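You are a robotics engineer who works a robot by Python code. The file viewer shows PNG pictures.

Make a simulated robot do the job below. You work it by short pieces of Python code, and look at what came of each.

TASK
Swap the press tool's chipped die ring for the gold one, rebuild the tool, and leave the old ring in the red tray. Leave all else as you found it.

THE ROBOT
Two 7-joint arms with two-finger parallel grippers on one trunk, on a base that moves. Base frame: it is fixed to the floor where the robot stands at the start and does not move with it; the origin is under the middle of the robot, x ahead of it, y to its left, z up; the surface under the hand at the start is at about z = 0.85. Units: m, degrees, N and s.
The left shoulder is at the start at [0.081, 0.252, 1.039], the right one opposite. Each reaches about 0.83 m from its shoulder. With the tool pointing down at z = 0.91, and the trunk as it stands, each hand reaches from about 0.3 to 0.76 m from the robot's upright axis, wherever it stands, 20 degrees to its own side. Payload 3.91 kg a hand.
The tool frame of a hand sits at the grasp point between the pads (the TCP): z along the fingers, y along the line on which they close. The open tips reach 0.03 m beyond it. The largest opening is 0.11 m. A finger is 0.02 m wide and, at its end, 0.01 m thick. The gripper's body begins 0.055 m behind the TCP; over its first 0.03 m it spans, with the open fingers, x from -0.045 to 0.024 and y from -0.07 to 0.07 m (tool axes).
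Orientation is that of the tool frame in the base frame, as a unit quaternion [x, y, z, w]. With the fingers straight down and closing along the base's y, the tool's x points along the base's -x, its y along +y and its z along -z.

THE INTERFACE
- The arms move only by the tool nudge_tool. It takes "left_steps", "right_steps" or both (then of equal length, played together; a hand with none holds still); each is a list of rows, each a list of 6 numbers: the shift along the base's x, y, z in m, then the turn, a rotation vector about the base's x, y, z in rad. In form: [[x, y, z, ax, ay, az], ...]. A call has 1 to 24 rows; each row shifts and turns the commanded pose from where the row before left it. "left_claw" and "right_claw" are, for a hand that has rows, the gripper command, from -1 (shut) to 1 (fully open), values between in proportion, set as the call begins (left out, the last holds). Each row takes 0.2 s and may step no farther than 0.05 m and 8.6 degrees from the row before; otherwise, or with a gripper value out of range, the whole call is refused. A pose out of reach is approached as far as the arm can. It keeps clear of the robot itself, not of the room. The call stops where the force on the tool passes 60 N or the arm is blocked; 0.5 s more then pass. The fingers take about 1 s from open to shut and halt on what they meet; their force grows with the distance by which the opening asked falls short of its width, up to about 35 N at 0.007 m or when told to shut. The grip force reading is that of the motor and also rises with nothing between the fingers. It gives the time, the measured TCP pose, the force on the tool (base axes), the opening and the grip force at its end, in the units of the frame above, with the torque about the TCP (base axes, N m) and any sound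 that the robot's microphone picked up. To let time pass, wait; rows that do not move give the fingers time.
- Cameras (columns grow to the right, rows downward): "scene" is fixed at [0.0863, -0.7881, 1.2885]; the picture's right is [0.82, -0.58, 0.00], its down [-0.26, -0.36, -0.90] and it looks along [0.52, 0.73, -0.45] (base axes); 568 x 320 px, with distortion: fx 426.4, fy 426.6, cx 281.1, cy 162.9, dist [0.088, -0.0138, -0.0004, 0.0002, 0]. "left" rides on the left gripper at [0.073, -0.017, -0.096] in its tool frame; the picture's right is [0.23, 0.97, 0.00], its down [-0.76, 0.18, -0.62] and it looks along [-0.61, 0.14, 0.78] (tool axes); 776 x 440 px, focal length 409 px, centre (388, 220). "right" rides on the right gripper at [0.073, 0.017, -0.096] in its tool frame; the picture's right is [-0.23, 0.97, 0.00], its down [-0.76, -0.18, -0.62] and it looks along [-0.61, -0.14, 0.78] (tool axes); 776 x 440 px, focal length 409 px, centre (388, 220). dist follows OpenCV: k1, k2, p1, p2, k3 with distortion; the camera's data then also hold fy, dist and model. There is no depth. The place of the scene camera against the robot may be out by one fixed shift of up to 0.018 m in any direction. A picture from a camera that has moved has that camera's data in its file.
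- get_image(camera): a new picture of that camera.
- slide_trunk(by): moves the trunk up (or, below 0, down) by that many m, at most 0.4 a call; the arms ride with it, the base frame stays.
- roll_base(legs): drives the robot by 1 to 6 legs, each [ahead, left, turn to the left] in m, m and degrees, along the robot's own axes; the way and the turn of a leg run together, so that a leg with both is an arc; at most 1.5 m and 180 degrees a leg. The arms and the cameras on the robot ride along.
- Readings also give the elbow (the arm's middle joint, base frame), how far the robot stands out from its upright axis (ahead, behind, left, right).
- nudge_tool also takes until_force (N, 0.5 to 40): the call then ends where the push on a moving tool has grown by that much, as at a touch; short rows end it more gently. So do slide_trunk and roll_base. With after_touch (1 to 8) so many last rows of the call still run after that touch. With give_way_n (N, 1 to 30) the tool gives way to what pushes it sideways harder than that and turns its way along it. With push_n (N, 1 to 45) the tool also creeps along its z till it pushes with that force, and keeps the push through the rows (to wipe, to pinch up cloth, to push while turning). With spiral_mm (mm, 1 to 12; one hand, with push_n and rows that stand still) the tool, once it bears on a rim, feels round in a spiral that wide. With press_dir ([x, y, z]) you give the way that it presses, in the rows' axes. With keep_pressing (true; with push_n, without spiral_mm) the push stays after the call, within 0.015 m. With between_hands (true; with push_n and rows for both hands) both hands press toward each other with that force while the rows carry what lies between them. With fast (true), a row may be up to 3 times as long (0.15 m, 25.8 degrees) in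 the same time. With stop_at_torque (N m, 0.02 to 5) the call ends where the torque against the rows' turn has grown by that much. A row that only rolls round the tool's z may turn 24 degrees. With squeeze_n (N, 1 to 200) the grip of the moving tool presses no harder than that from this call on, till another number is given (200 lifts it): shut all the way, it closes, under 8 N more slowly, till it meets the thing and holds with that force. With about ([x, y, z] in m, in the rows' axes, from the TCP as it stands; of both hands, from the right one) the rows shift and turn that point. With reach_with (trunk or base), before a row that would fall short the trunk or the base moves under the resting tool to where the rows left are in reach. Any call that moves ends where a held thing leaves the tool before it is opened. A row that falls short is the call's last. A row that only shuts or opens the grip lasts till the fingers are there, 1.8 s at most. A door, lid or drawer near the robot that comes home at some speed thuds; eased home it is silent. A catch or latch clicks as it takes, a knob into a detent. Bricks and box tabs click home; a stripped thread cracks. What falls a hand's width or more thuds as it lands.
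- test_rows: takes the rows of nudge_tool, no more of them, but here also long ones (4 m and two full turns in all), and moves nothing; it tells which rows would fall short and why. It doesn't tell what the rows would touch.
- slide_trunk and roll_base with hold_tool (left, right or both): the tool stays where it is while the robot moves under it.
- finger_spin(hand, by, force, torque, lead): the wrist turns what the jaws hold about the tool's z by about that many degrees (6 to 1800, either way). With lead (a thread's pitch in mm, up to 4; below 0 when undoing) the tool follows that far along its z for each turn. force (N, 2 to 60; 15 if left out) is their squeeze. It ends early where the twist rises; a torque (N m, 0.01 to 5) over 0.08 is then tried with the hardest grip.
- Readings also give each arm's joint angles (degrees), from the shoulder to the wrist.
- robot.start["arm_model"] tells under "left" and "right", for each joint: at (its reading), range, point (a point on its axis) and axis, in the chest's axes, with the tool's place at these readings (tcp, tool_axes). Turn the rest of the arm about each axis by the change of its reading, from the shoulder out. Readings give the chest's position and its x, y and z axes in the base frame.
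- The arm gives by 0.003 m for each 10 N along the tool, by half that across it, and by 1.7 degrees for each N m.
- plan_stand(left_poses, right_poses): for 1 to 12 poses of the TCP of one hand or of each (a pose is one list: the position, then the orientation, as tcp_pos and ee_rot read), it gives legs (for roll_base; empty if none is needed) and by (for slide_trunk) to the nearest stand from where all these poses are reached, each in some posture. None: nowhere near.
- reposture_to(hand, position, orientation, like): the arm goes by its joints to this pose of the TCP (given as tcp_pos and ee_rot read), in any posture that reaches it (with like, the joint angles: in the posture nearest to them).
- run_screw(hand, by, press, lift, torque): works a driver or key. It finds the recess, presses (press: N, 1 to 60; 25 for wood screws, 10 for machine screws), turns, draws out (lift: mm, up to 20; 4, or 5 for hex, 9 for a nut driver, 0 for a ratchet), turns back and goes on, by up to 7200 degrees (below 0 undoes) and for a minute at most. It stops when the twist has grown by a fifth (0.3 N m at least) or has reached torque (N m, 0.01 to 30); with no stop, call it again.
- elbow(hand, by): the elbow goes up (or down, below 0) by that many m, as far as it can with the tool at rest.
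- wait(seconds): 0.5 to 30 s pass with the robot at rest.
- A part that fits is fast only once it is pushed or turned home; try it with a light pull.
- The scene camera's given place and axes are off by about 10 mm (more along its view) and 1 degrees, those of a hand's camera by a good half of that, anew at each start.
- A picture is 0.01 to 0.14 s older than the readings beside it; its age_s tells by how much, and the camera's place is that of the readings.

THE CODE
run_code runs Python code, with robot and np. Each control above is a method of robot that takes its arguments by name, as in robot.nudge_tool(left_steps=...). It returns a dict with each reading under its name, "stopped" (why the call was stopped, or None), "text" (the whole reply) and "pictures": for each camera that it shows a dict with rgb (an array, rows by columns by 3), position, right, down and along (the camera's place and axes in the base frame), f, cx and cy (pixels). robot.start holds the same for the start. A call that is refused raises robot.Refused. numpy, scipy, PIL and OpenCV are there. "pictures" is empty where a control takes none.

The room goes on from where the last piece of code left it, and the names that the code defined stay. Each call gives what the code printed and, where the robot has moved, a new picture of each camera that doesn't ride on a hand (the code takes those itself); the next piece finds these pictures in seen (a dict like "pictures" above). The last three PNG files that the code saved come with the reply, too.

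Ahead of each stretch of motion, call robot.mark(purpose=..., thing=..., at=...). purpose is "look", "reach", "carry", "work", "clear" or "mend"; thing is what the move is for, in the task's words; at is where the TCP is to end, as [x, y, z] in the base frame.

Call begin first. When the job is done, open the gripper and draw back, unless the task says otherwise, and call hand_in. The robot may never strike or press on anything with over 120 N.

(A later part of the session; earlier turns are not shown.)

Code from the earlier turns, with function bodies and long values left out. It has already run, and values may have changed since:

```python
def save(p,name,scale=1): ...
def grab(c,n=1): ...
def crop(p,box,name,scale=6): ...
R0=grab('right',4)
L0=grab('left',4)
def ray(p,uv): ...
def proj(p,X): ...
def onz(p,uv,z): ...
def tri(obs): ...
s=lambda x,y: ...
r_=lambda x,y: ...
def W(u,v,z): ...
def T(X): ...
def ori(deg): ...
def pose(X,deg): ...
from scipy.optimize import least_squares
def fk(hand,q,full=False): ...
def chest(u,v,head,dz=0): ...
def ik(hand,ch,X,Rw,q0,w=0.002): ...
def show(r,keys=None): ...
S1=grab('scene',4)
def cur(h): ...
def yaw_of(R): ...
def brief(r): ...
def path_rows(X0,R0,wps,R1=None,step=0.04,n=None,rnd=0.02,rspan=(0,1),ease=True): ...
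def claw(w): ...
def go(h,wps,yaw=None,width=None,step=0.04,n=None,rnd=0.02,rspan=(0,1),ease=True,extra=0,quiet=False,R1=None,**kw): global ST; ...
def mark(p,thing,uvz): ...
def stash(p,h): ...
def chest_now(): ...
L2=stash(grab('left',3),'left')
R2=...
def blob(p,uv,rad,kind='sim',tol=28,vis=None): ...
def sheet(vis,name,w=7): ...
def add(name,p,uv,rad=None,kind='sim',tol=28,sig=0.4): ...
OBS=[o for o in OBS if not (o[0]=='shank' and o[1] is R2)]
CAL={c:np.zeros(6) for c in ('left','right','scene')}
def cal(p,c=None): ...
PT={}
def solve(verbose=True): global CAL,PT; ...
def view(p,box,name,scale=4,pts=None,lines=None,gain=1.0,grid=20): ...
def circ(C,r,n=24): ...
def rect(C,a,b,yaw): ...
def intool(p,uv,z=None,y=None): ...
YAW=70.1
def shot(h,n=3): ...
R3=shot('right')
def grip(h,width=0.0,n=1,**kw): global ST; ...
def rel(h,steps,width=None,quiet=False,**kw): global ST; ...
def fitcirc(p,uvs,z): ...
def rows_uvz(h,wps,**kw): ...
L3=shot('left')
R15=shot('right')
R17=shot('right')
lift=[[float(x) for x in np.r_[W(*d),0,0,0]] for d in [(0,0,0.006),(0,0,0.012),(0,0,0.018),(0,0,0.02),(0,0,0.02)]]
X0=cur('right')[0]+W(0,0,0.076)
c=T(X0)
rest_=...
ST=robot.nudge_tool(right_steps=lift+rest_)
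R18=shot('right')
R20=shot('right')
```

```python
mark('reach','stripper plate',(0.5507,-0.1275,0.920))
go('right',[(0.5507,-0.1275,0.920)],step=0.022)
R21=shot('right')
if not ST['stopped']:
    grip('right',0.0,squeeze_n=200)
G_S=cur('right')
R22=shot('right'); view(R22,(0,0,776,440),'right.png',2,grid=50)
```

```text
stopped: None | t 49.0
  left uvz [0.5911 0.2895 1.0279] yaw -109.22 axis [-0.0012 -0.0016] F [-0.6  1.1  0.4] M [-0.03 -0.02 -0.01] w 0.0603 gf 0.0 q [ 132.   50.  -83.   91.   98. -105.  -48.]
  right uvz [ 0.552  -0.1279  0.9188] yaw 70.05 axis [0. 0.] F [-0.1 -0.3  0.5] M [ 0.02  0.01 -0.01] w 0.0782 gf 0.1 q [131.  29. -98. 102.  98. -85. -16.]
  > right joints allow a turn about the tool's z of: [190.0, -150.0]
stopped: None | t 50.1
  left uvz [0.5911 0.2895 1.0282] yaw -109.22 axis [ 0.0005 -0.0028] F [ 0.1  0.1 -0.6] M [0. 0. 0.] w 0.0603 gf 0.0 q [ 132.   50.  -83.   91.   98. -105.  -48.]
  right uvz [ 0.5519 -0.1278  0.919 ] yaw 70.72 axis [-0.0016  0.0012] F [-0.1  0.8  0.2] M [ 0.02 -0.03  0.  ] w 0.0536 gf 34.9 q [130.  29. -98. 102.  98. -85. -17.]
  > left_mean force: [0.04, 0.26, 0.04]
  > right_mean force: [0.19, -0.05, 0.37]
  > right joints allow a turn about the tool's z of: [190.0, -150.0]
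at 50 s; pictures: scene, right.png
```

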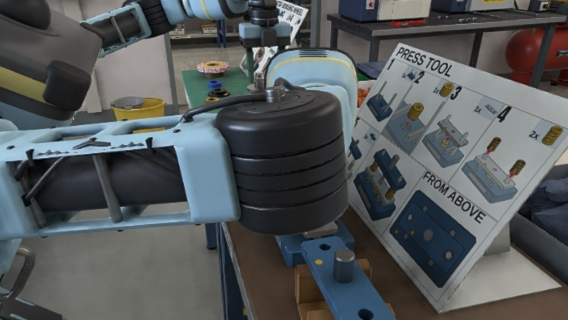

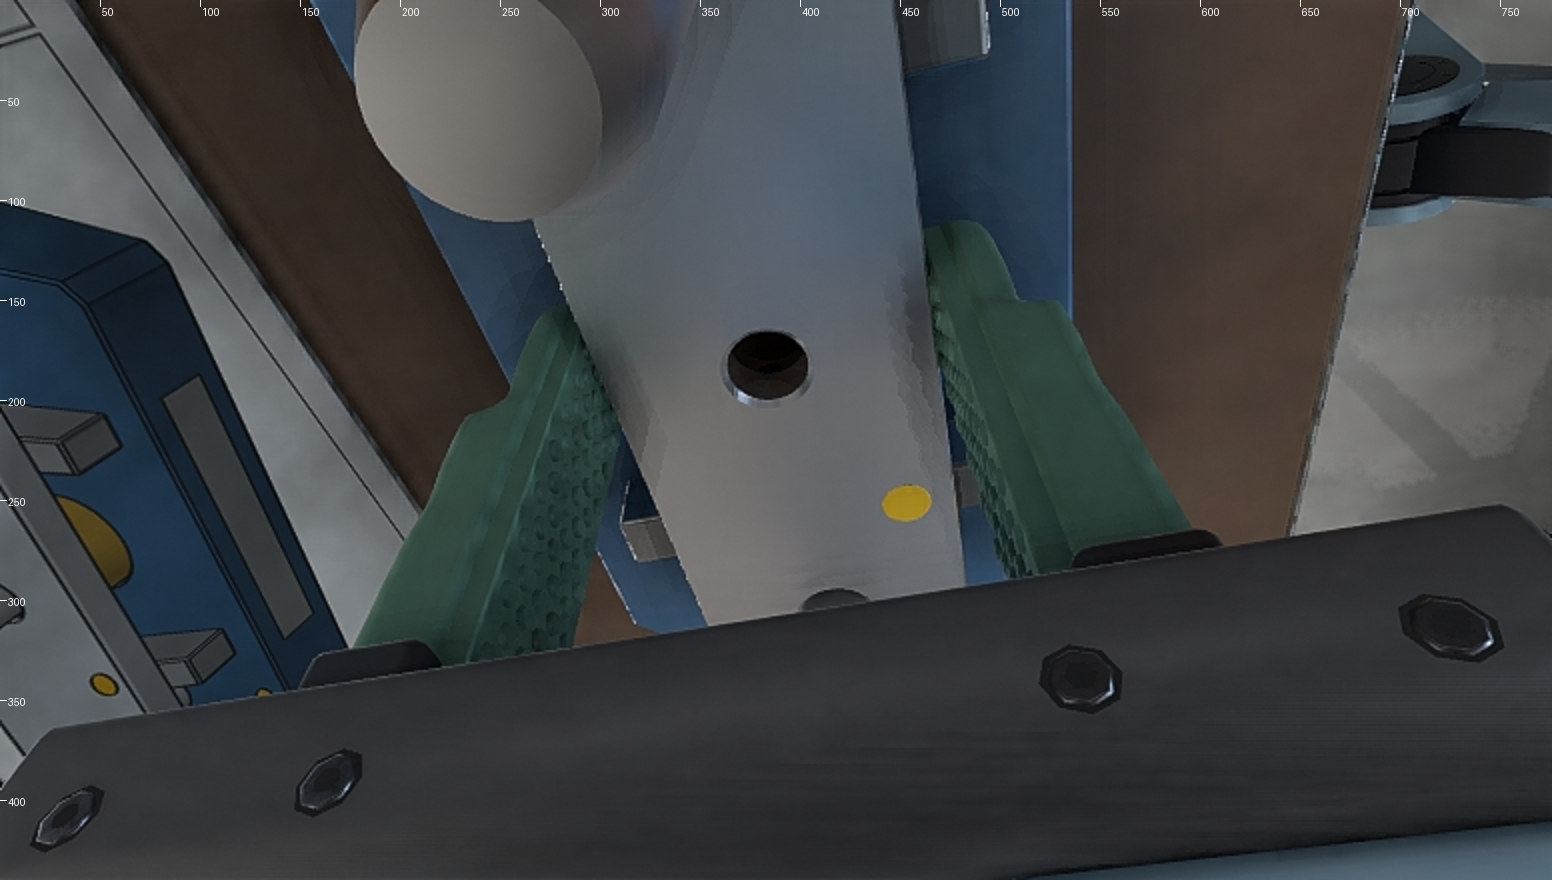

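```python
mark('carry','stripper plate',(0.5519,-0.1278,1.011))
rel('right',[(0,0,d) for d in (0.004,0.008,0.01,0.01,0.01,0.01,0.01,0.01,0.01,0.01)],until_force=16)
H_S=cur('right')
R23=shot('right'); view(R23,(0,0,776,440),'right.png',2,grid=50)
S7=shot('scene'); view(S7,(220,120,420,320),'scene.png',4)
```

```text
stopped: None | t 54.2
  left uvz [0.5914 0.2894 1.028 ] yaw -109.22 axis [ 0.0005 -0.0028] F [0.4 0.1 0.2] M [-0.    0.01  0.04] w 0.0603 gf 0.1 q [ 132.   50.  -83.   91.   98. -105.  -48.]
  right uvz [ 0.552  -0.1279  1.0108] yaw 70.72 axis [-0.0016  0.0012] F [-0.  -0.5 -6.4] M [-0.02  0.02  0.  ] w 0.0536 gf 34.4 q [138.  28. -93.  98. 106. -93. -19.]
  > right joints allow a turn about the tool's z of: [210.0, -150.0]
at 54 s; pictures: scene, right.png, scene.png
```

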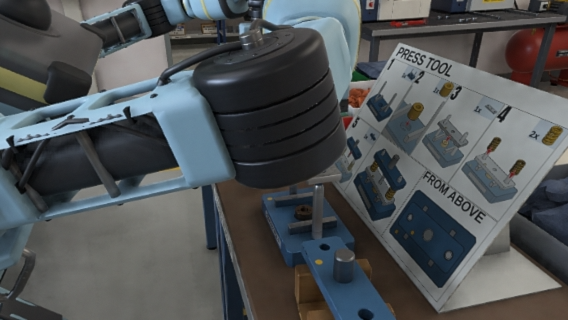

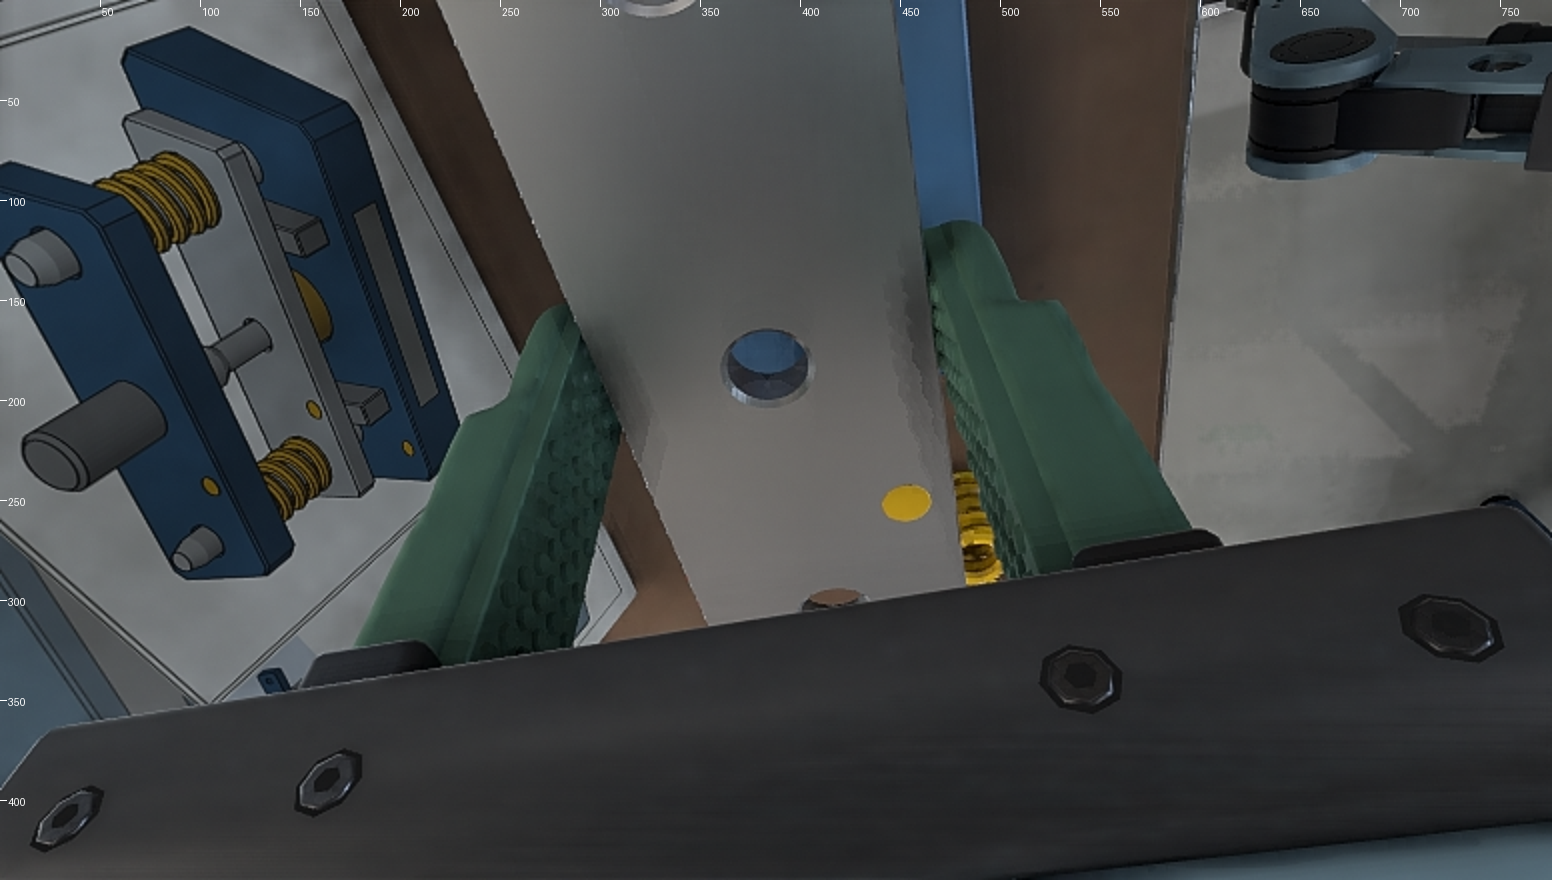

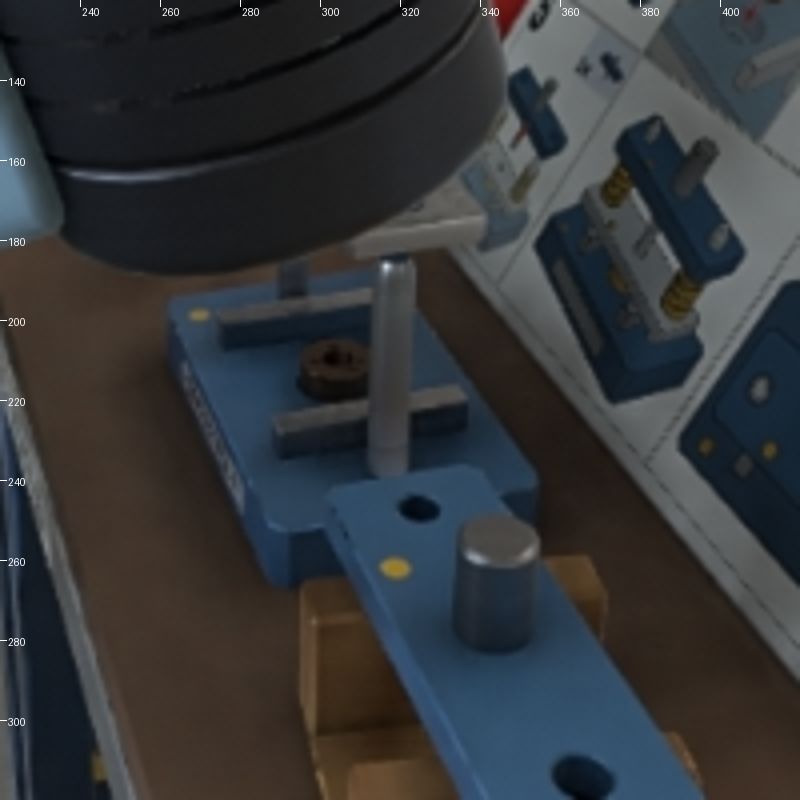

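```python
XL,RL=cur('left'); XR,RR=cur('right')
n=14
rl=path_rows(XL,RL,[W(0.549,-0.06,1.03),W(0.549,-0.124,1.012)],ori(-109.9),n=n,rnd=0.03)
rr=path_rows(XR,RR,[W(0.552,-0.16,1.022),W(0.535,-0.36,1.022)],n=8,rnd=0.02); rr_go=rr
rr=rr+[[0.]*6]*(n-len(rr))
t=robot.test_rows(left_steps=rl,right_steps=rr); print(t['text'])
if 'every row' in t['text']:
    mark('reach','chipped die ring',(0.549,-0.124,1.012))
    ST=robot.nudge_tool(left_steps=rl,right_steps=rr,left_claw=claw(0.055)); brief(ST)
    L4=shot('left'); view(L4,(0,0,776,440),'left.png',2,grid=50,pts=[PT['pilA'],PT['pilB'],PT['dotBase'],W(0.549,-0.1272,0.894)])
```

```text
every row is in reach
stopped: None | t 57.6
  left uvz [ 0.5483 -0.1257  1.0122] yaw -109.54 axis [-0.0028 -0.0005] F [ 0.1 -0.1  0.1] M [ 0.02 -0.03 -0.02] w 0.0552 gf 0.0 q [133.  -6. -85.  68. 100. -98. -15.]
  right uvz [ 0.5335 -0.3612  1.0222] yaw 70.72 axis [-0.0016  0.0012] F [-0.3 -0.1 -7.1] M [ 0.   -0.01 -0.01] w 0.0536 gf 35.1 q [ 141.   62.  -93.  106.  103. -101.  -43.]
  > left joints allow a turn about the tool's z of: [150.0, -190.0]
  > right joints allow a turn about the tool's z of: [220.0, -130.0]
at 58 s; pictures: scene, left.png
```

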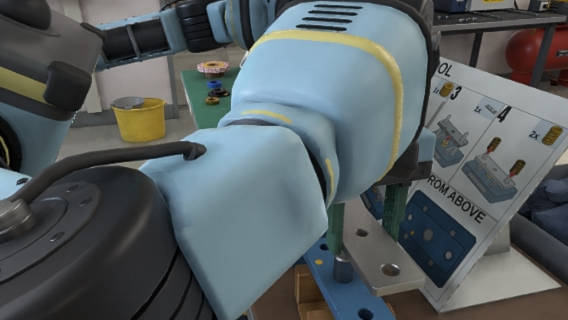

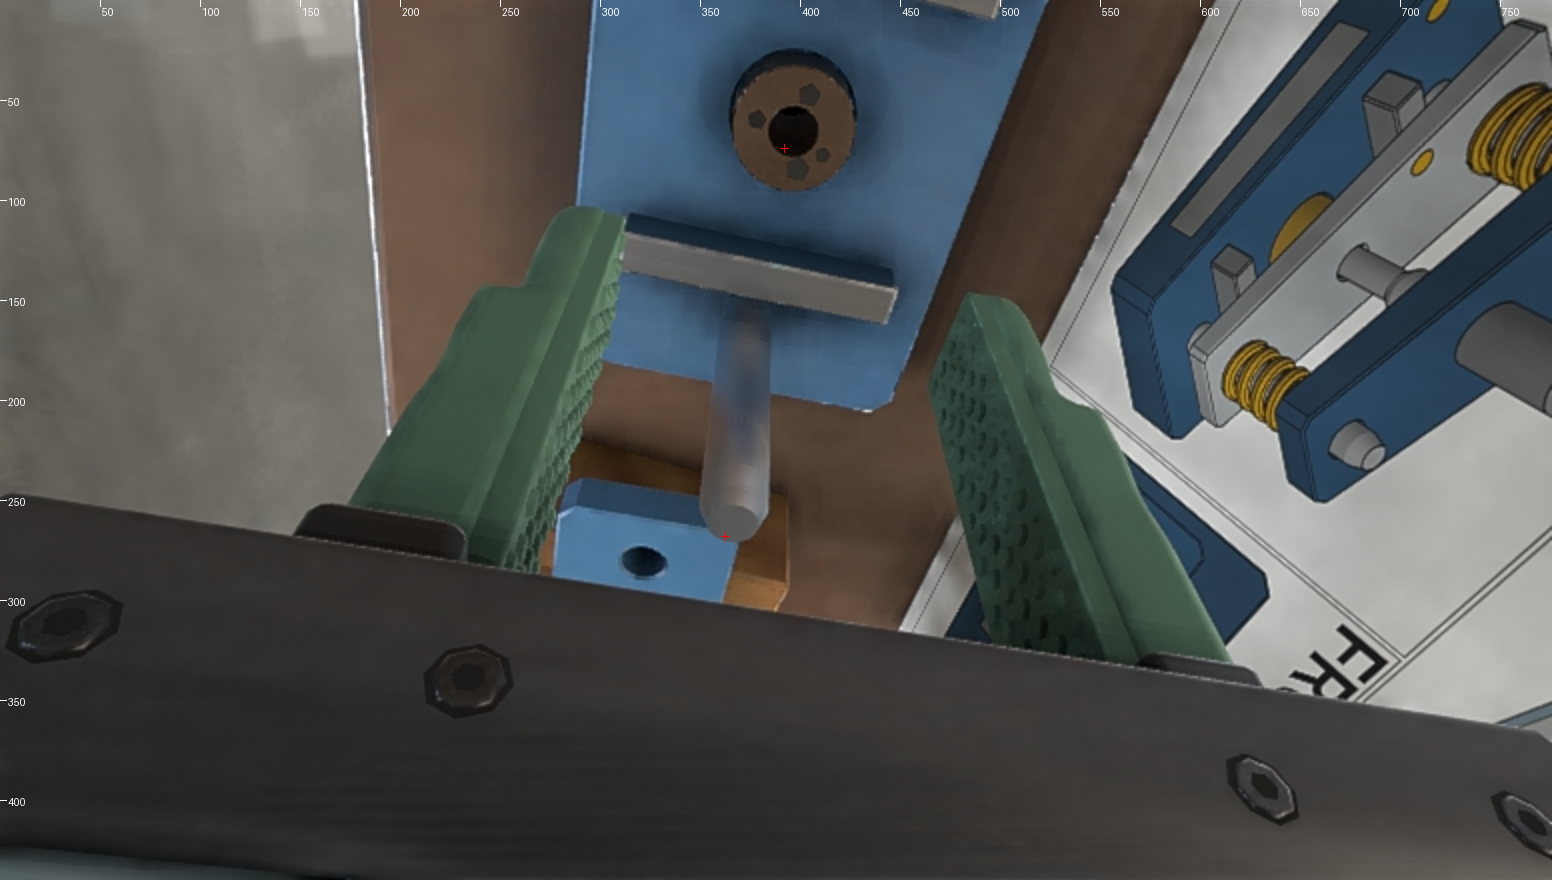

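```python
add('pilA',L4,(366,261),sig=0.7)
add('old',L4,(396.8,64.5),sig=0.6); add('old',S7,(303.7,209.3),sig=0.5)
add('pilB',R15,(379.2,163),sig=0.6); add('pilB',R20,(418.2,282.3),sig=0.6)
add('dotStr',R15,(404.7,18),16,'yellow'); add('dotBase',R15,(461.7,68),14,'yellow'); add('dotStr',R20,(433.3,143),13,'yellow'); add('dotBase',R20,(477.3,167),12,'yellow')
TIPS=[(R2,0.1098,[((1099/2,193/2),1,1),((1098/2,302/2),-1,1),((440/2,334/2),1,-1),((487/2,417/2),-1,-1)]),
      (R3,0.0851,[((1020/2,208/2),1,1),((1023/2,318/2),-1,1),((507/2,320/2),1,-1),((549/2,410/2),-1,-1)]),
      (L0,0.1099,[((444/2,178/2),1,-1),((445/2,290/2),-1,-1),((1117/2,327/2),1,1),((1069/2,412/2),-1,1)]),
      (L2,0.0603,[((608/2,213/2),1,-1),((980/2,297/2),1,1),((940/2,392/2),-1,1)])]
PRE=[R0,L0]
def solve2(verbose=True):
    global CAL,PT,OFFL
    names=[n for n in dict.fromkeys(o[0] for o in OBS) if sum(o[0]==n for o in OBS)>1]
    pics=[]
    for o in OBS:
        if o[1]['cam']!='scene' and not any(o[1] is p for p in pics): pics.append(o[1])
    N0=18+3+3  # cams, left-arm offset, tip z / tip extra / tip halfwidth
    N1=N0+6*len(pics)
    x0=np.concatenate([np.zeros(N1)]+[tri([(o[1],o[2]) for o in OBS if o[0]==n])[0] for n in names])
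    ci={'left':0,'right':6,'scene':12}
    sg=np.r_[[.004]*3,[.008]*3,[.004]*3,[.008]*3,[.01]*3,[.015]*3,[.001]*3,.003,.002,.0005]
    sg=np.r_[sg,np.concatenate([[.0005]*3+[.0015]*3 for p in pics])]
    def f(x):
        r=[]; cache={}
        for n,p,uv,s_ in OBS:
            if n not in names: continue
            i=N1+3*names.index(n); j=ci[p['cam']]
            if id(p) not in cache:
                c=x[j:j+6].copy()
                if p['cam']!='scene':
                    k=N0+6*[id(q) for q in pics].index(id(p)); c=c+x[k:k+6]
                cache[id(p)]=cal(p,c)
            X=x[i:i+3]+(x[18:21] if p['cam']=='left' else 0)
            r+=list((proj(cache[id(p)],X)[0]-uv)/s_)
        for p,w,l in TIPS:
            j=ci[p['cam']]; c=cal(p,x[j:j+6]); X,R=p['tcp']
            for uv,sx,sy in l:
                r+=list((proj(c,X+R.apply([sx*(0.01+x[23]),sy*(w/2+x[22]),0.028+x[21]]))[0]-np.array(uv))/1.2)
        return np.r_[r,x[:N1]/sg]
    s_=least_squares(f,x0,x_scale=0.001,loss='soft_l1',f_scale=2,max_nfev=30)
    sd=np.sqrt(np.diag(np.linalg.inv(s_.jac.T@s_.jac)))
    for c,j in ci.items():
        CAL[c]=s_.x[j:j+6]; print(c,(s_.x[j:j+3]*1000).round(1),np.degrees(s_.x[j+3:j+6]).round(2),'sd',(sd[j:j+3]*1000).round(1),np.degrees(sd[j+3:j+6]).round(2))
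    OFFL=s_.x[18:21]; print('left offset',T(OFFL),'tips',s_.x[21:24])
    for k,n in enumerate(names):
        PT[n]=s_.x[N1+3*k:N1+3+3*k]
        print(n,T(PT[n]),'sd',(sd[N1+3*k:N1+3+3*k]*1000).round(1),'res',[float(np.linalg.norm(proj(cal(o[1]),PT[n])[0]-o[2]).round(1)) for o in OBS if o[0]==n])
solve2()
for z in (0.890,0.893,0.896): print(z,T(onz(cal(L4),(396.8,64.5),z)))
O=PT['old']
view(L4,(330,0,470,170),'l4.png',6,lines=[circ(O,0.0158)],gain=1.2)
```

```text
dotStr right [404.71  17.94] [20.2 22.1]
dotBase right [461.65  68.08] [15.7 17.6]
dotStr right [433.24 143.29] [14.7 16.8]
dotBase right [477.42 167.04] [11.7 14.3]
left [-2.3  4.7  3.4] [0.09 0.09 0.  ] sd [0.6 1.4 1.9] [0.23 0.17 0.12]
right [-0.9  2.6  0.7] [0.22 0.67 0.18] sd [0.4 1.4 1.8] [0.12 0.13 0.11]
scene [ 1.9 -0.1 13. ] [ 0.34 -0.13  0.27] sd [2.9 3.9 3. ] [0.26 0.22 0.23]
left offset [ 0.0014  0.0009 -0.0002] tips [-0.0002  0.0019 -0.0001]
dotTop [ 0.5314 -0.0924  0.9621] sd [0.4 0.5 2.2] res [1.6, 5.1, 0.9, 0.1, 0.6]
dotStr [ 0.5323 -0.0924  0.9062] sd [0.4 0.5 2.3] res [1.4, 1.7, 0.1, 1.0, 0.4, 1.4]
dotBase [ 0.5084 -0.0558  0.881 ] sd [0.5 0.7 2.4] res [0.7, 0.2, 0.2, 1.0, 0.5, 1.2]
pilA [ 0.5499 -0.189   0.9747] sd [0.5 0.4 2.2] res [1.2, 6.3, 1.1, 0.3, 1.1, 3.3]
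pilB [ 0.5507 -0.0644  0.9752] sd [0.5 0.5 2.2] res [2.2, 4.3, 0.9, 0.1, 0.7, 1.5]
shank [ 0.5503 -0.1266  0.9958] sd [1.1 1.5 2.9] res [0.3, 0.8]
cdot1 [ 0.6726 -0.2174  0.8856] sd [1.  0.6 2.5] res [1.2, 0.9, 0.7, 0.1, 1.2]
cdot2 [ 0.6813 -0.245   0.9008] sd [1.  0.7 2.5] res [1.2, 0.8, 0.8, 0.0, 1.3]
cshank [ 0.6885 -0.2715  0.913 ] sd [0.8 0.7 2.4] res [1.4, 1.0, 3.6, 0.1]
gold [0.6178 0.2711 0.8747] sd [0.9 1.  2.7] res [1.0, 2.0, 2.5, 0.2]
old [ 0.5504 -0.1257  0.893 ] sd [0.6 0.7 2.5] res [3.3, 0.5]
0.89 [ 0.5521 -0.1257  0.89  ]
0.893 [ 0.5519 -0.1248  0.893 ]
0.896 [ 0.5516 -0.1239  0.896 ]
at 58 s; pictures: l4.png
```

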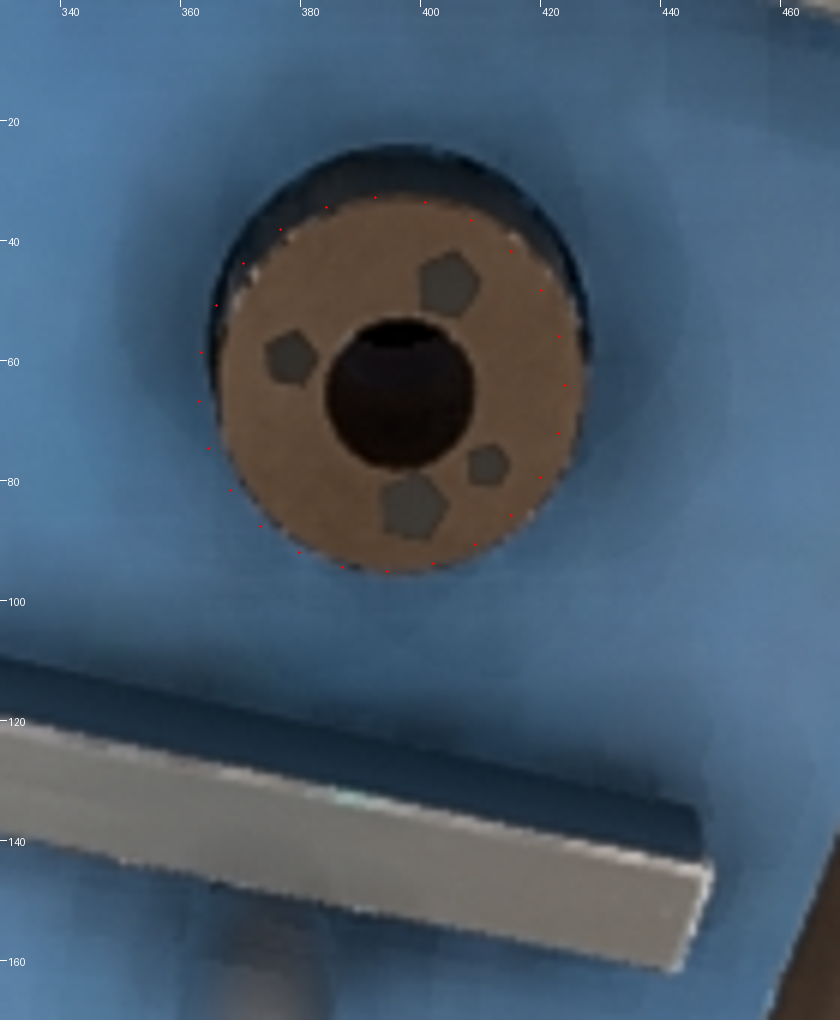

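```python
mark('reach','chipped die ring',(0.5519,-0.1248,0.9125))
go('left',[(0.5519,-0.1248,0.985),(0.5519,-0.1248,0.932)],yaw=-109.9,step=0.025,rnd=0.01)
L5=shot('left')
for z in (0.890,0.893,0.896): print(z,circ and T(W(0.5519,-0.1248,z)),proj(cal(L5),W(0.5519,-0.1248,z)))
view(L5,(200,40,600,340),'left.png',3,grid=50,lines=[circ(W(0.5519,-0.1248,0.893),0.0158)],gain=1.2)
```

```text
stopped: None | t 58.9
  left uvz [ 0.5519 -0.1236  0.9332] yaw -110.04 axis [0. 0.] F [0.2 1.3 0.1] M [ 0.   -0.01 -0.03] w 0.0552 gf 0.2 q [126.  -5. -90.  72.  95. -91. -15.]
  right uvz [ 0.5334 -0.3614  1.0222] yaw 70.72 axis [-0.0016  0.0012] F [-0.3  0.3 -7.2] M [-0.02  0.02  0.01] w 0.0536 gf 35.0 q [ 141.   62.  -93.  106.  103. -101.  -43.]
  > left joints allow a turn about the tool's z of: [150.0, -190.0]
0.89 [ 0.5519 -0.1248  0.89  ] [[391.0194 132.8911]]
0.893 [ 0.5519 -0.1248  0.893 ] [[391.0661 136.6464]]
0.896 [ 0.5519 -0.1248  0.896 ] [[391.1142 140.5226]]
at 59 s; pictures: scene, left.png
```

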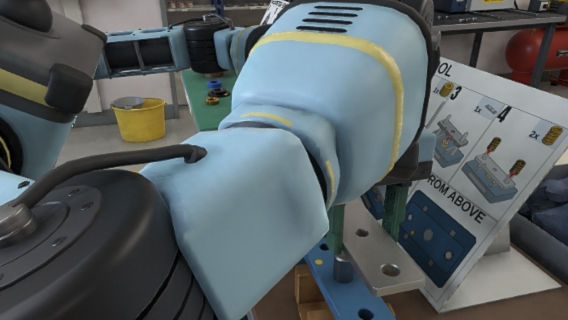

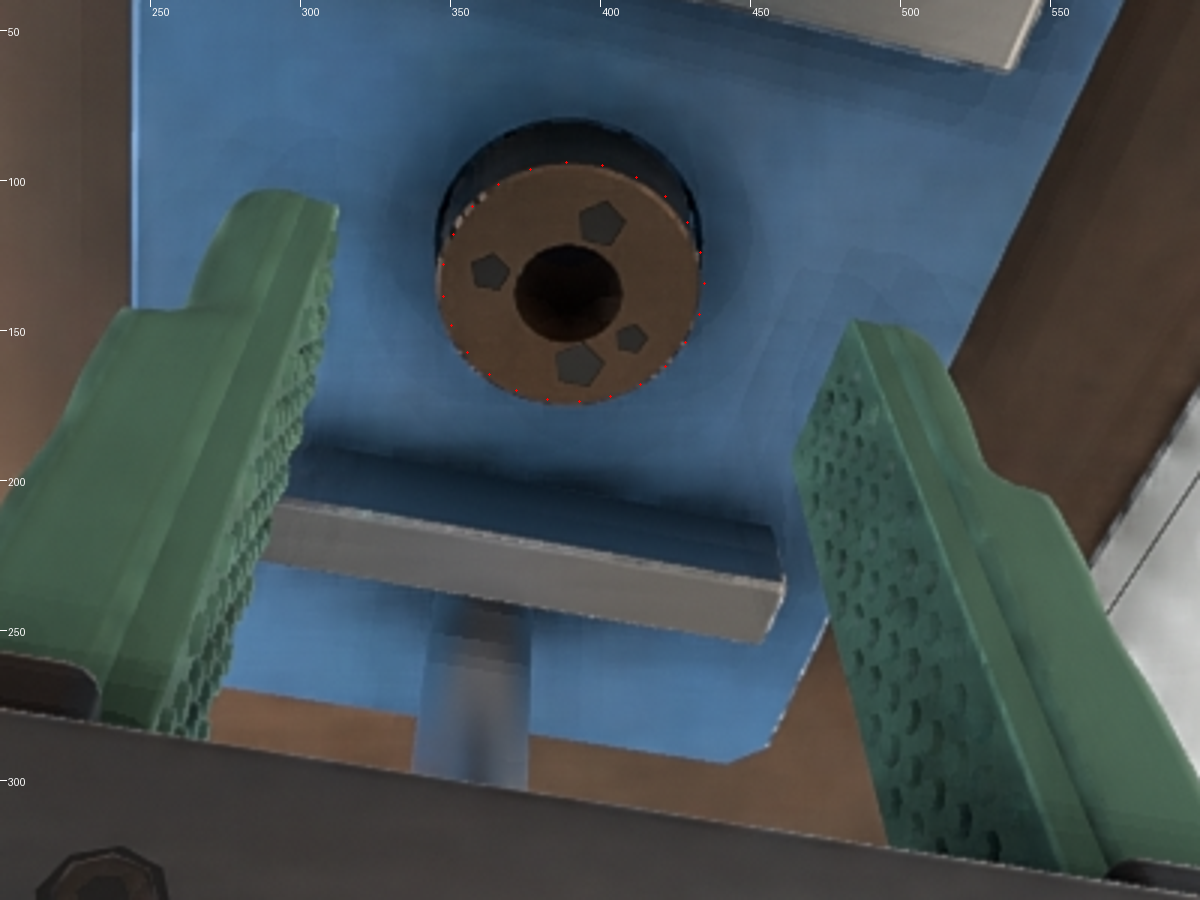

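```python
rel('left',[(-0.0005,-0.0012,-0.006),(0,0,-0.005),(0,0,-0.004),(0,0,-0.003),(0,0,-0.0025)],until_force=4)
L6=shot('left')
grip('left',0.0,squeeze_n=200)
G_O=cur('left')
L7=shot('left'); view(L7,(200,40,600,340),'left.png',3,grid=50,gain=1.2)
```

```text
stopped: None | t 60.3
  left uvz [ 0.5526 -0.1251  0.9117] yaw -110.04 axis [-0.0004  0.0028] F [ 0.5 -0.   0.3] M [-0.02 -0.02  0.02] w 0.0552 gf 0.2 q [124.  -5. -91.  72.  94. -90. -14.]
  right uvz [ 0.5334 -0.3614  1.0221] yaw 70.72 axis [-0.0016  0.0012] F [-0.7 -0.4 -6.3] M [-0.02  0.03 -0.01] w 0.0536 gf 34.9 q [ 141.   62.  -93.  106.  103. -101.  -43.]
  > left joints allow a turn about the tool's z of: [150.0, -190.0]
stopped: None | t 61.4
  left uvz [ 0.5517 -0.1254  0.9125] yaw -110.36 axis [-0.0044  0.0007] F [-4.  -0.2  0.6] M [0.02 0.08 0.  ] w 0.031 gf 34.8 q [124.  -5. -91.  72.  94. -90. -14.]
  right uvz [ 0.5331 -0.3614  1.0223] yaw 70.72 axis [-0.0016  0.0012] F [-0.8  0.2 -6.5] M [ 0.02  0.02 -0.04] w 0.0536 gf 34.8 q [ 141.   62.  -93.  106.  103. -101.  -43.]
  > left_mean force: [-1.79, 1.29, 0.26]
  > right_mean force: [0.14, 0.11, -6.63]
  > left joints allow a turn about the tool's z of: [150.0, -190.0]
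at 61 s; pictures: scene, left.png
```

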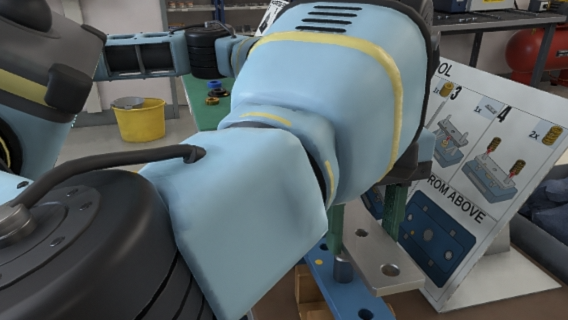

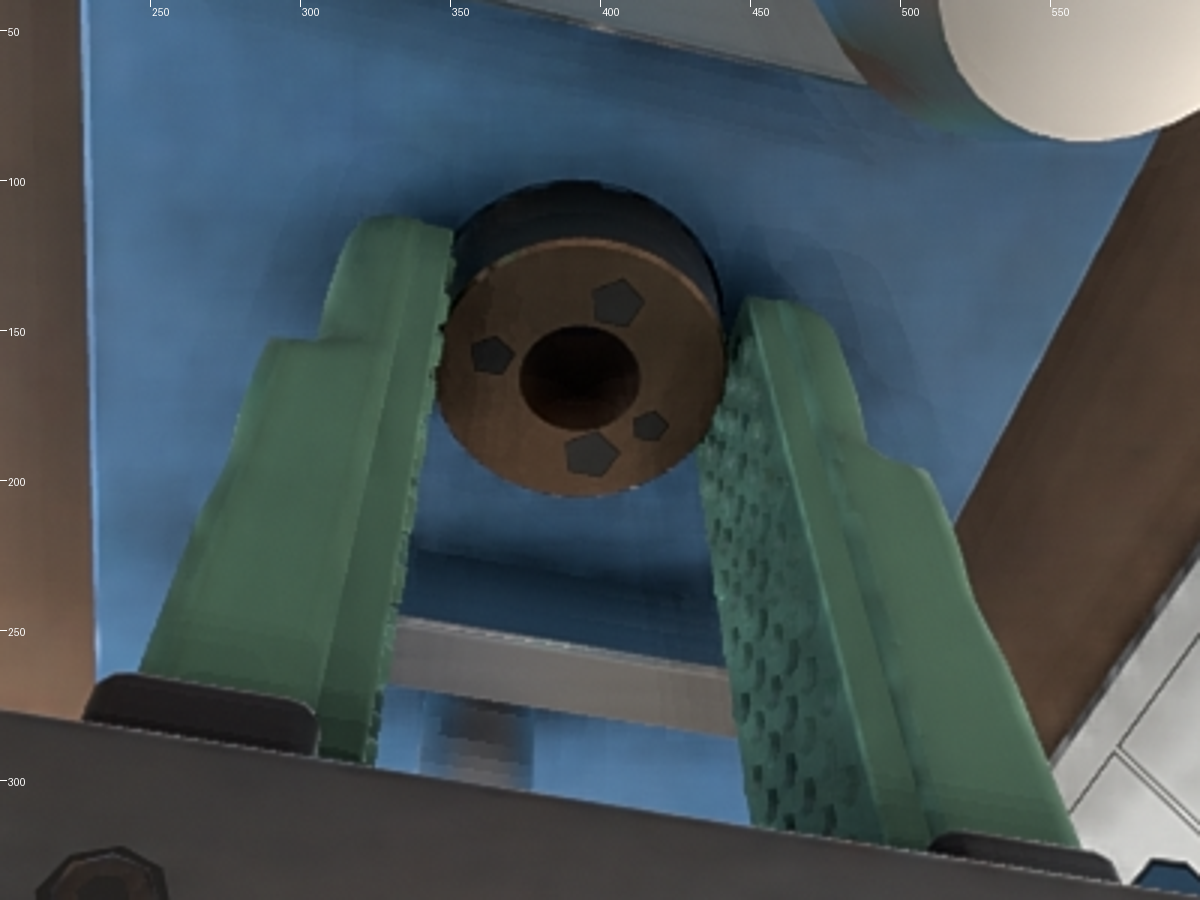

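```python
mark('work','chipped die ring',(0.551,-0.1254,0.937))
rel('left',[(-0.0008,0,0.003),(0,0,0.004),(0,0,0.005),(0,0,0.006),(0,0,0.006)],until_force=20)
H_O=cur('left')
L8=shot('left'); view(L8,(200,40,600,340),'left.png',3,grid=50,gain=1.2)
a=tri([(cal(S1),(305.5,122.3)),(cal(L2),(1100/2,207/2))]); b=tri([(cal(S1),(327,145)),(cal(L2),(928/2,558/2))]); print(T(a[0]),a[1],T(b[0]),b[1])
zr=(a[0][2]+b[0][2])/2
print([T(onz(cal(L2),(x/2,y/2),zr)) for x,y in [(1100,207),(1484,300),(928,558),(1225,600)]])
print('gold',[T(onz(cal(L3),(427.2,82.6),z)) for z in (0.872,0.875,0.878)])
```

```text
stopped: None | t 62.9
  left uvz [ 0.551  -0.127   0.9374] yaw -110.20 axis [0. 0.] F [ 0.3  0.5 -1.4] M [0.01 0.03 0.  ] w 0.031 gf 34.1 q [126.  -5. -90.  72.  95. -91. -14.]
  right uvz [ 0.5335 -0.3615  1.0219] yaw 70.72 axis [-0.0016  0.0012] F [-0.6 -0.6 -7.9] M [ 0.02 -0.03 -0.02] w 0.0536 gf 34.6 q [ 141.   62.  -93.  106.  103. -101.  -43.]
  > left joints allow a turn about the tool's z of: [150.0, -190.0]
[0.6929 0.2801 0.887 ] [0.0004, 0.0004] [0.6922 0.1251 0.8884] [0.0006, 0.0006]
[array([0.6921, 0.2805, 0.8877]), array([0.8281, 0.2795, 0.8877]), array([0.6932, 0.124 , 0.8877]), array([0.8288, 0.1279, 0.8877])]
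gold [array([0.6183, 0.2715, 0.872 ]), array([0.6177, 0.2725, 0.875 ]), array([0.6172, 0.2735, 0.878 ])]
at 63 s; pictures: scene, left.png
```

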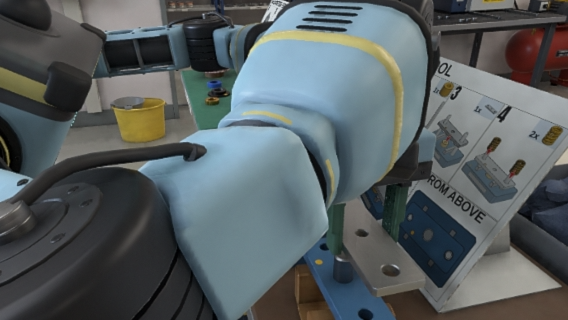

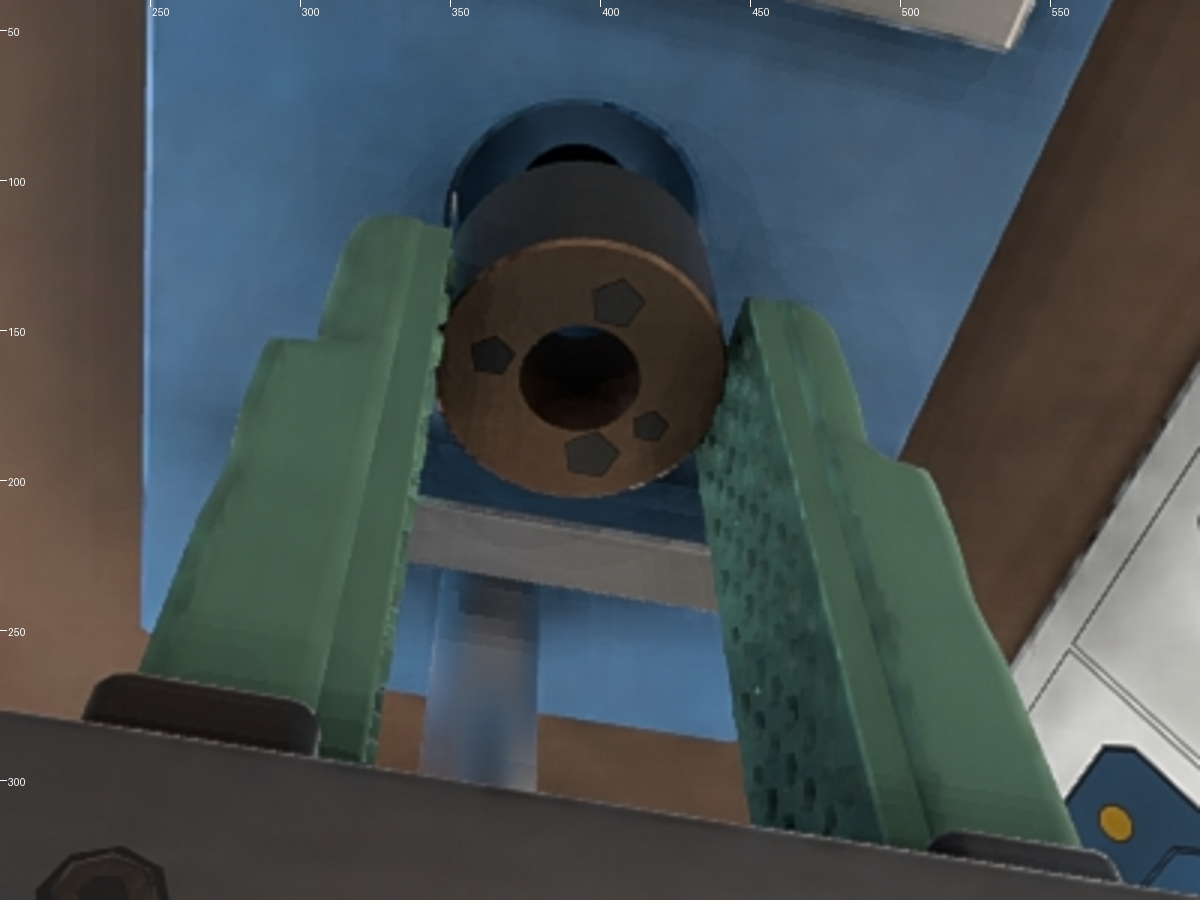

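```python
XL,RL=cur('left')
for ut in (0.752,0.745,0.738):
    rl=path_rows(XL,RL,[W(0.551,-0.127,1.04),W(0.58,0.08,1.03),W(ut,0.215,0.975),W(ut,0.215,0.909)],step=0.038,rnd=[0.025,0.06,0.035])
    t=robot.test_rows(left_steps=rl+[[0,0,-0.015,0,0,0]]); print(ut,len(rl),t['text'])
    if 'every row' in t['text']: break
X=XL.copy()
for r in rl: X=X+r[:3]; print(T(X))
print(ik('left',chest_now(),W(ut,0.215,0.9),RL.as_matrix(),np.array([125,20,-90,50,95,-90,-50.])))
```

```text
0.752 17 every row is in reach
[ 0.551 -0.127  0.959]
[ 0.551 -0.127  0.995]
[ 0.5515 -0.1233  1.0304]
[ 0.5561 -0.0904  1.0382]
[ 0.5611 -0.0548  1.0365]
[ 0.5661 -0.0191  1.0348]
[0.5711 0.0165 1.0331]
[0.5792 0.0514 1.0304]
[0.5951 0.0831 1.0252]
[0.6183 0.1095 1.0178]
[0.6455 0.1314 1.0091]
[0.6729 0.1529 1.0003]
[0.7004 0.1745 0.9915]
[0.7278 0.196  0.9825]
[0.7491 0.2127 0.9607]
[0.752  0.215  0.9252]
[0.752 0.215 0.909]
(array([122.3414,  15.6592, -93.2708,  35.52  ,  93.1853, -89.4818, -71.9912]), np.float64(4.50602917439725e-06), np.float64(25.51823595319533), array([0.5211, 0.125 , 1.091 ]))
at 63 s; pictures: scene
```

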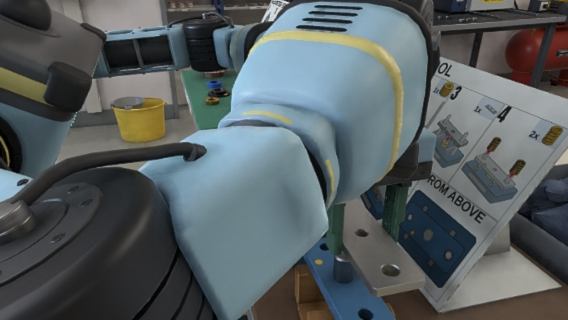

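```python
mark('carry','chipped die ring',(0.752,0.215,0.897))
ST=robot.nudge_tool(left_steps=rl); brief(ST)
if not ST['stopped']:
    rel('left',[(0,0,-0.004),(0,0,-0.003)]+[(0,0,-0.002)]*7,until_force=3)
L9=shot('left'); view(L9,(0,0,776,440),'left.png',2,grid=50)
```

```text
stopped: None | t 66.9
  left uvz [0.7502 0.217  0.9066] yaw -110.11 axis [0. 0.] F [ 0.1  0.1 -1.5] M [ 0.   -0.01  0.02] w 0.031 gf 34.9 q [120.  16. -86.  36.  86. -92. -72.]
  right uvz [ 0.5331 -0.3613  1.0224] yaw 70.72 axis [-0.0016  0.0012] F [-0.4  0.8 -6.2] M [-0.03 -0.02  0.01] w 0.0536 gf 35.2 q [ 140.   62.  -93.  106.  103. -101.  -43.]
  > left joints allow a turn about the tool's z of: [100.0, -240.0]
stopped: stopped in row 5 (left hand): the force on the tool changed by as much as was asked; the commanded pose now lies on the row's line, as far along as the tool got | t 68.5
  left uvz [0.7524 0.2168 0.8974] yaw -110.20 axis [0.0028 0.0004] F [ 0.  -1.4 -0.8] M [-0.01  0.05 -0.01] w 0.031 gf 34.7 q [120.  15. -86.  35.  86. -91. -73.]
  right uvz [ 0.5331 -0.3613  1.0224] yaw 70.72 axis [-0.0016  0.0012] F [ 0.3  0.2 -7.4] M [ 0.05 -0.02  0.02] w 0.0536 gf 34.7 q [ 140.   62.  -93.  106.  103. -101.  -43.]
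  > left joints allow a turn about the tool's z of: [100.0, -240.0]
  > stopped in row 5 (left hand): the force on the tool changed by as much as was asked; the commanded pose now lies on the row's line, as far along as the tool got
at 69 s; pictures: scene, left.png
```

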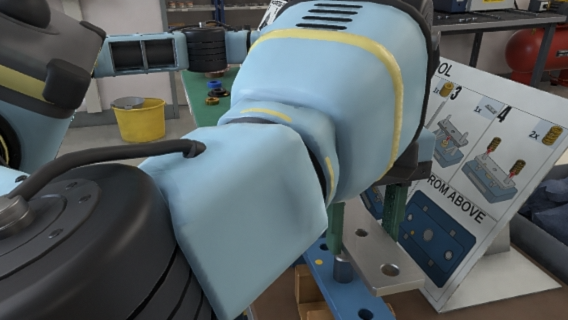

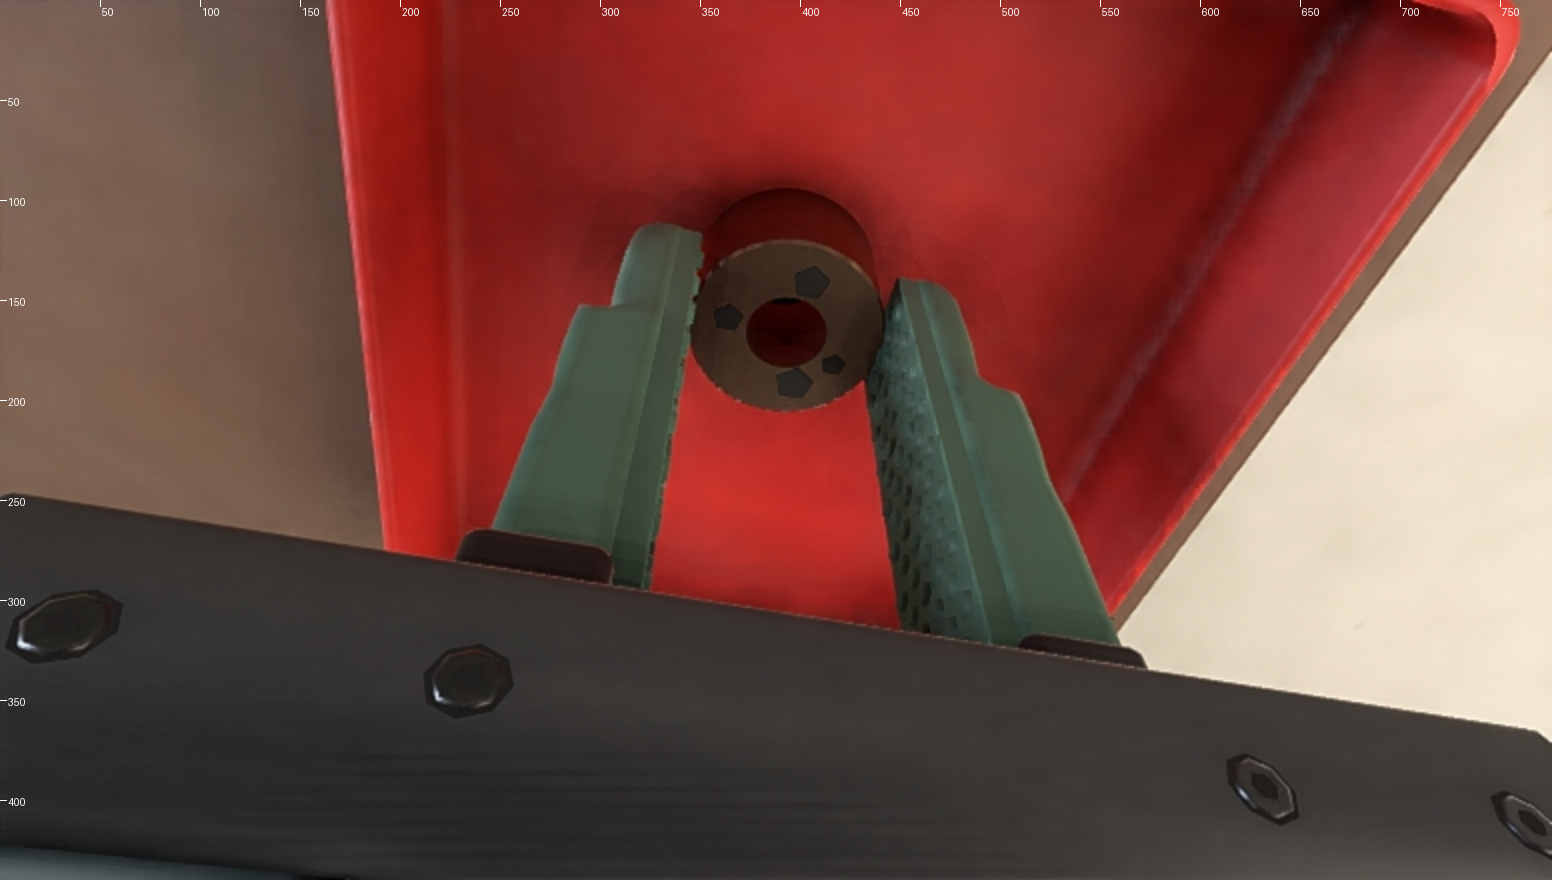

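```python
mark('clear','chipped die ring',(0.752,0.217,0.95))
grip('left',0.052)
mark('reach','gold die ring',(0.6177,0.2725,0.925))
go('left',[(0.752,0.217,0.96),(0.6177,0.2725,0.96),(0.6177,0.2725,0.925)],yaw=-110,step=0.03,rnd=0.03)
L10=shot('left'); view(L10,(0,0,776,440),'left.png',2,grid=50,lines=[circ(W(0.6177,0.2725,0.875),0.0158)])
```

```text
stopped: None | t 69.1
  left uvz [0.7527 0.2166 0.8973] yaw -110.20 axis [0. 0.] F [-0.   0.1 -0.2] M [ 0.04  0.01 -0.01] w 0.0521 gf 0.0 q [120.  15. -86.  34.  86. -91. -73.]
  right uvz [ 0.533  -0.3614  1.0224] yaw 70.72 axis [-0.0016  0.0012] F [-0.1 -0.  -6.2] M [ 0.02 -0.03  0.01] w 0.0536 gf 35.5 q [ 140.   62.  -93.  106.  103. -101.  -43.]
  > left_mean force: [0.18, 0.25, -0.91]
  > right_mean force: [-0.11, 0.09, -6.31]
  > left joints allow a turn about the tool's z of: [100.0, -240.0]
stopped: None | t 71.3
  left uvz [0.6172 0.2719 0.9271] yaw -110.20 axis [0.0012 0.0016] F [-0.1 -0.7  0.1] M [ 0.04 -0.01  0.01] w 0.0521 gf 0.1 q [119.  48. -83.  90.  89. -96. -50.]
  right uvz [ 0.5331 -0.3613  1.0221] yaw 70.72 axis [-0.0016  0.0012] F [ 0.6 -0.4 -6.3] M [ 0.01  0.   -0.01] w 0.0536 gf 34.6 q [ 140.   62.  -93.  106.  103. -101.  -43.]
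  > left joints allow a turn about the tool's z of: [120.0, -220.0]
at 71 s; pictures: scene, left.png
```

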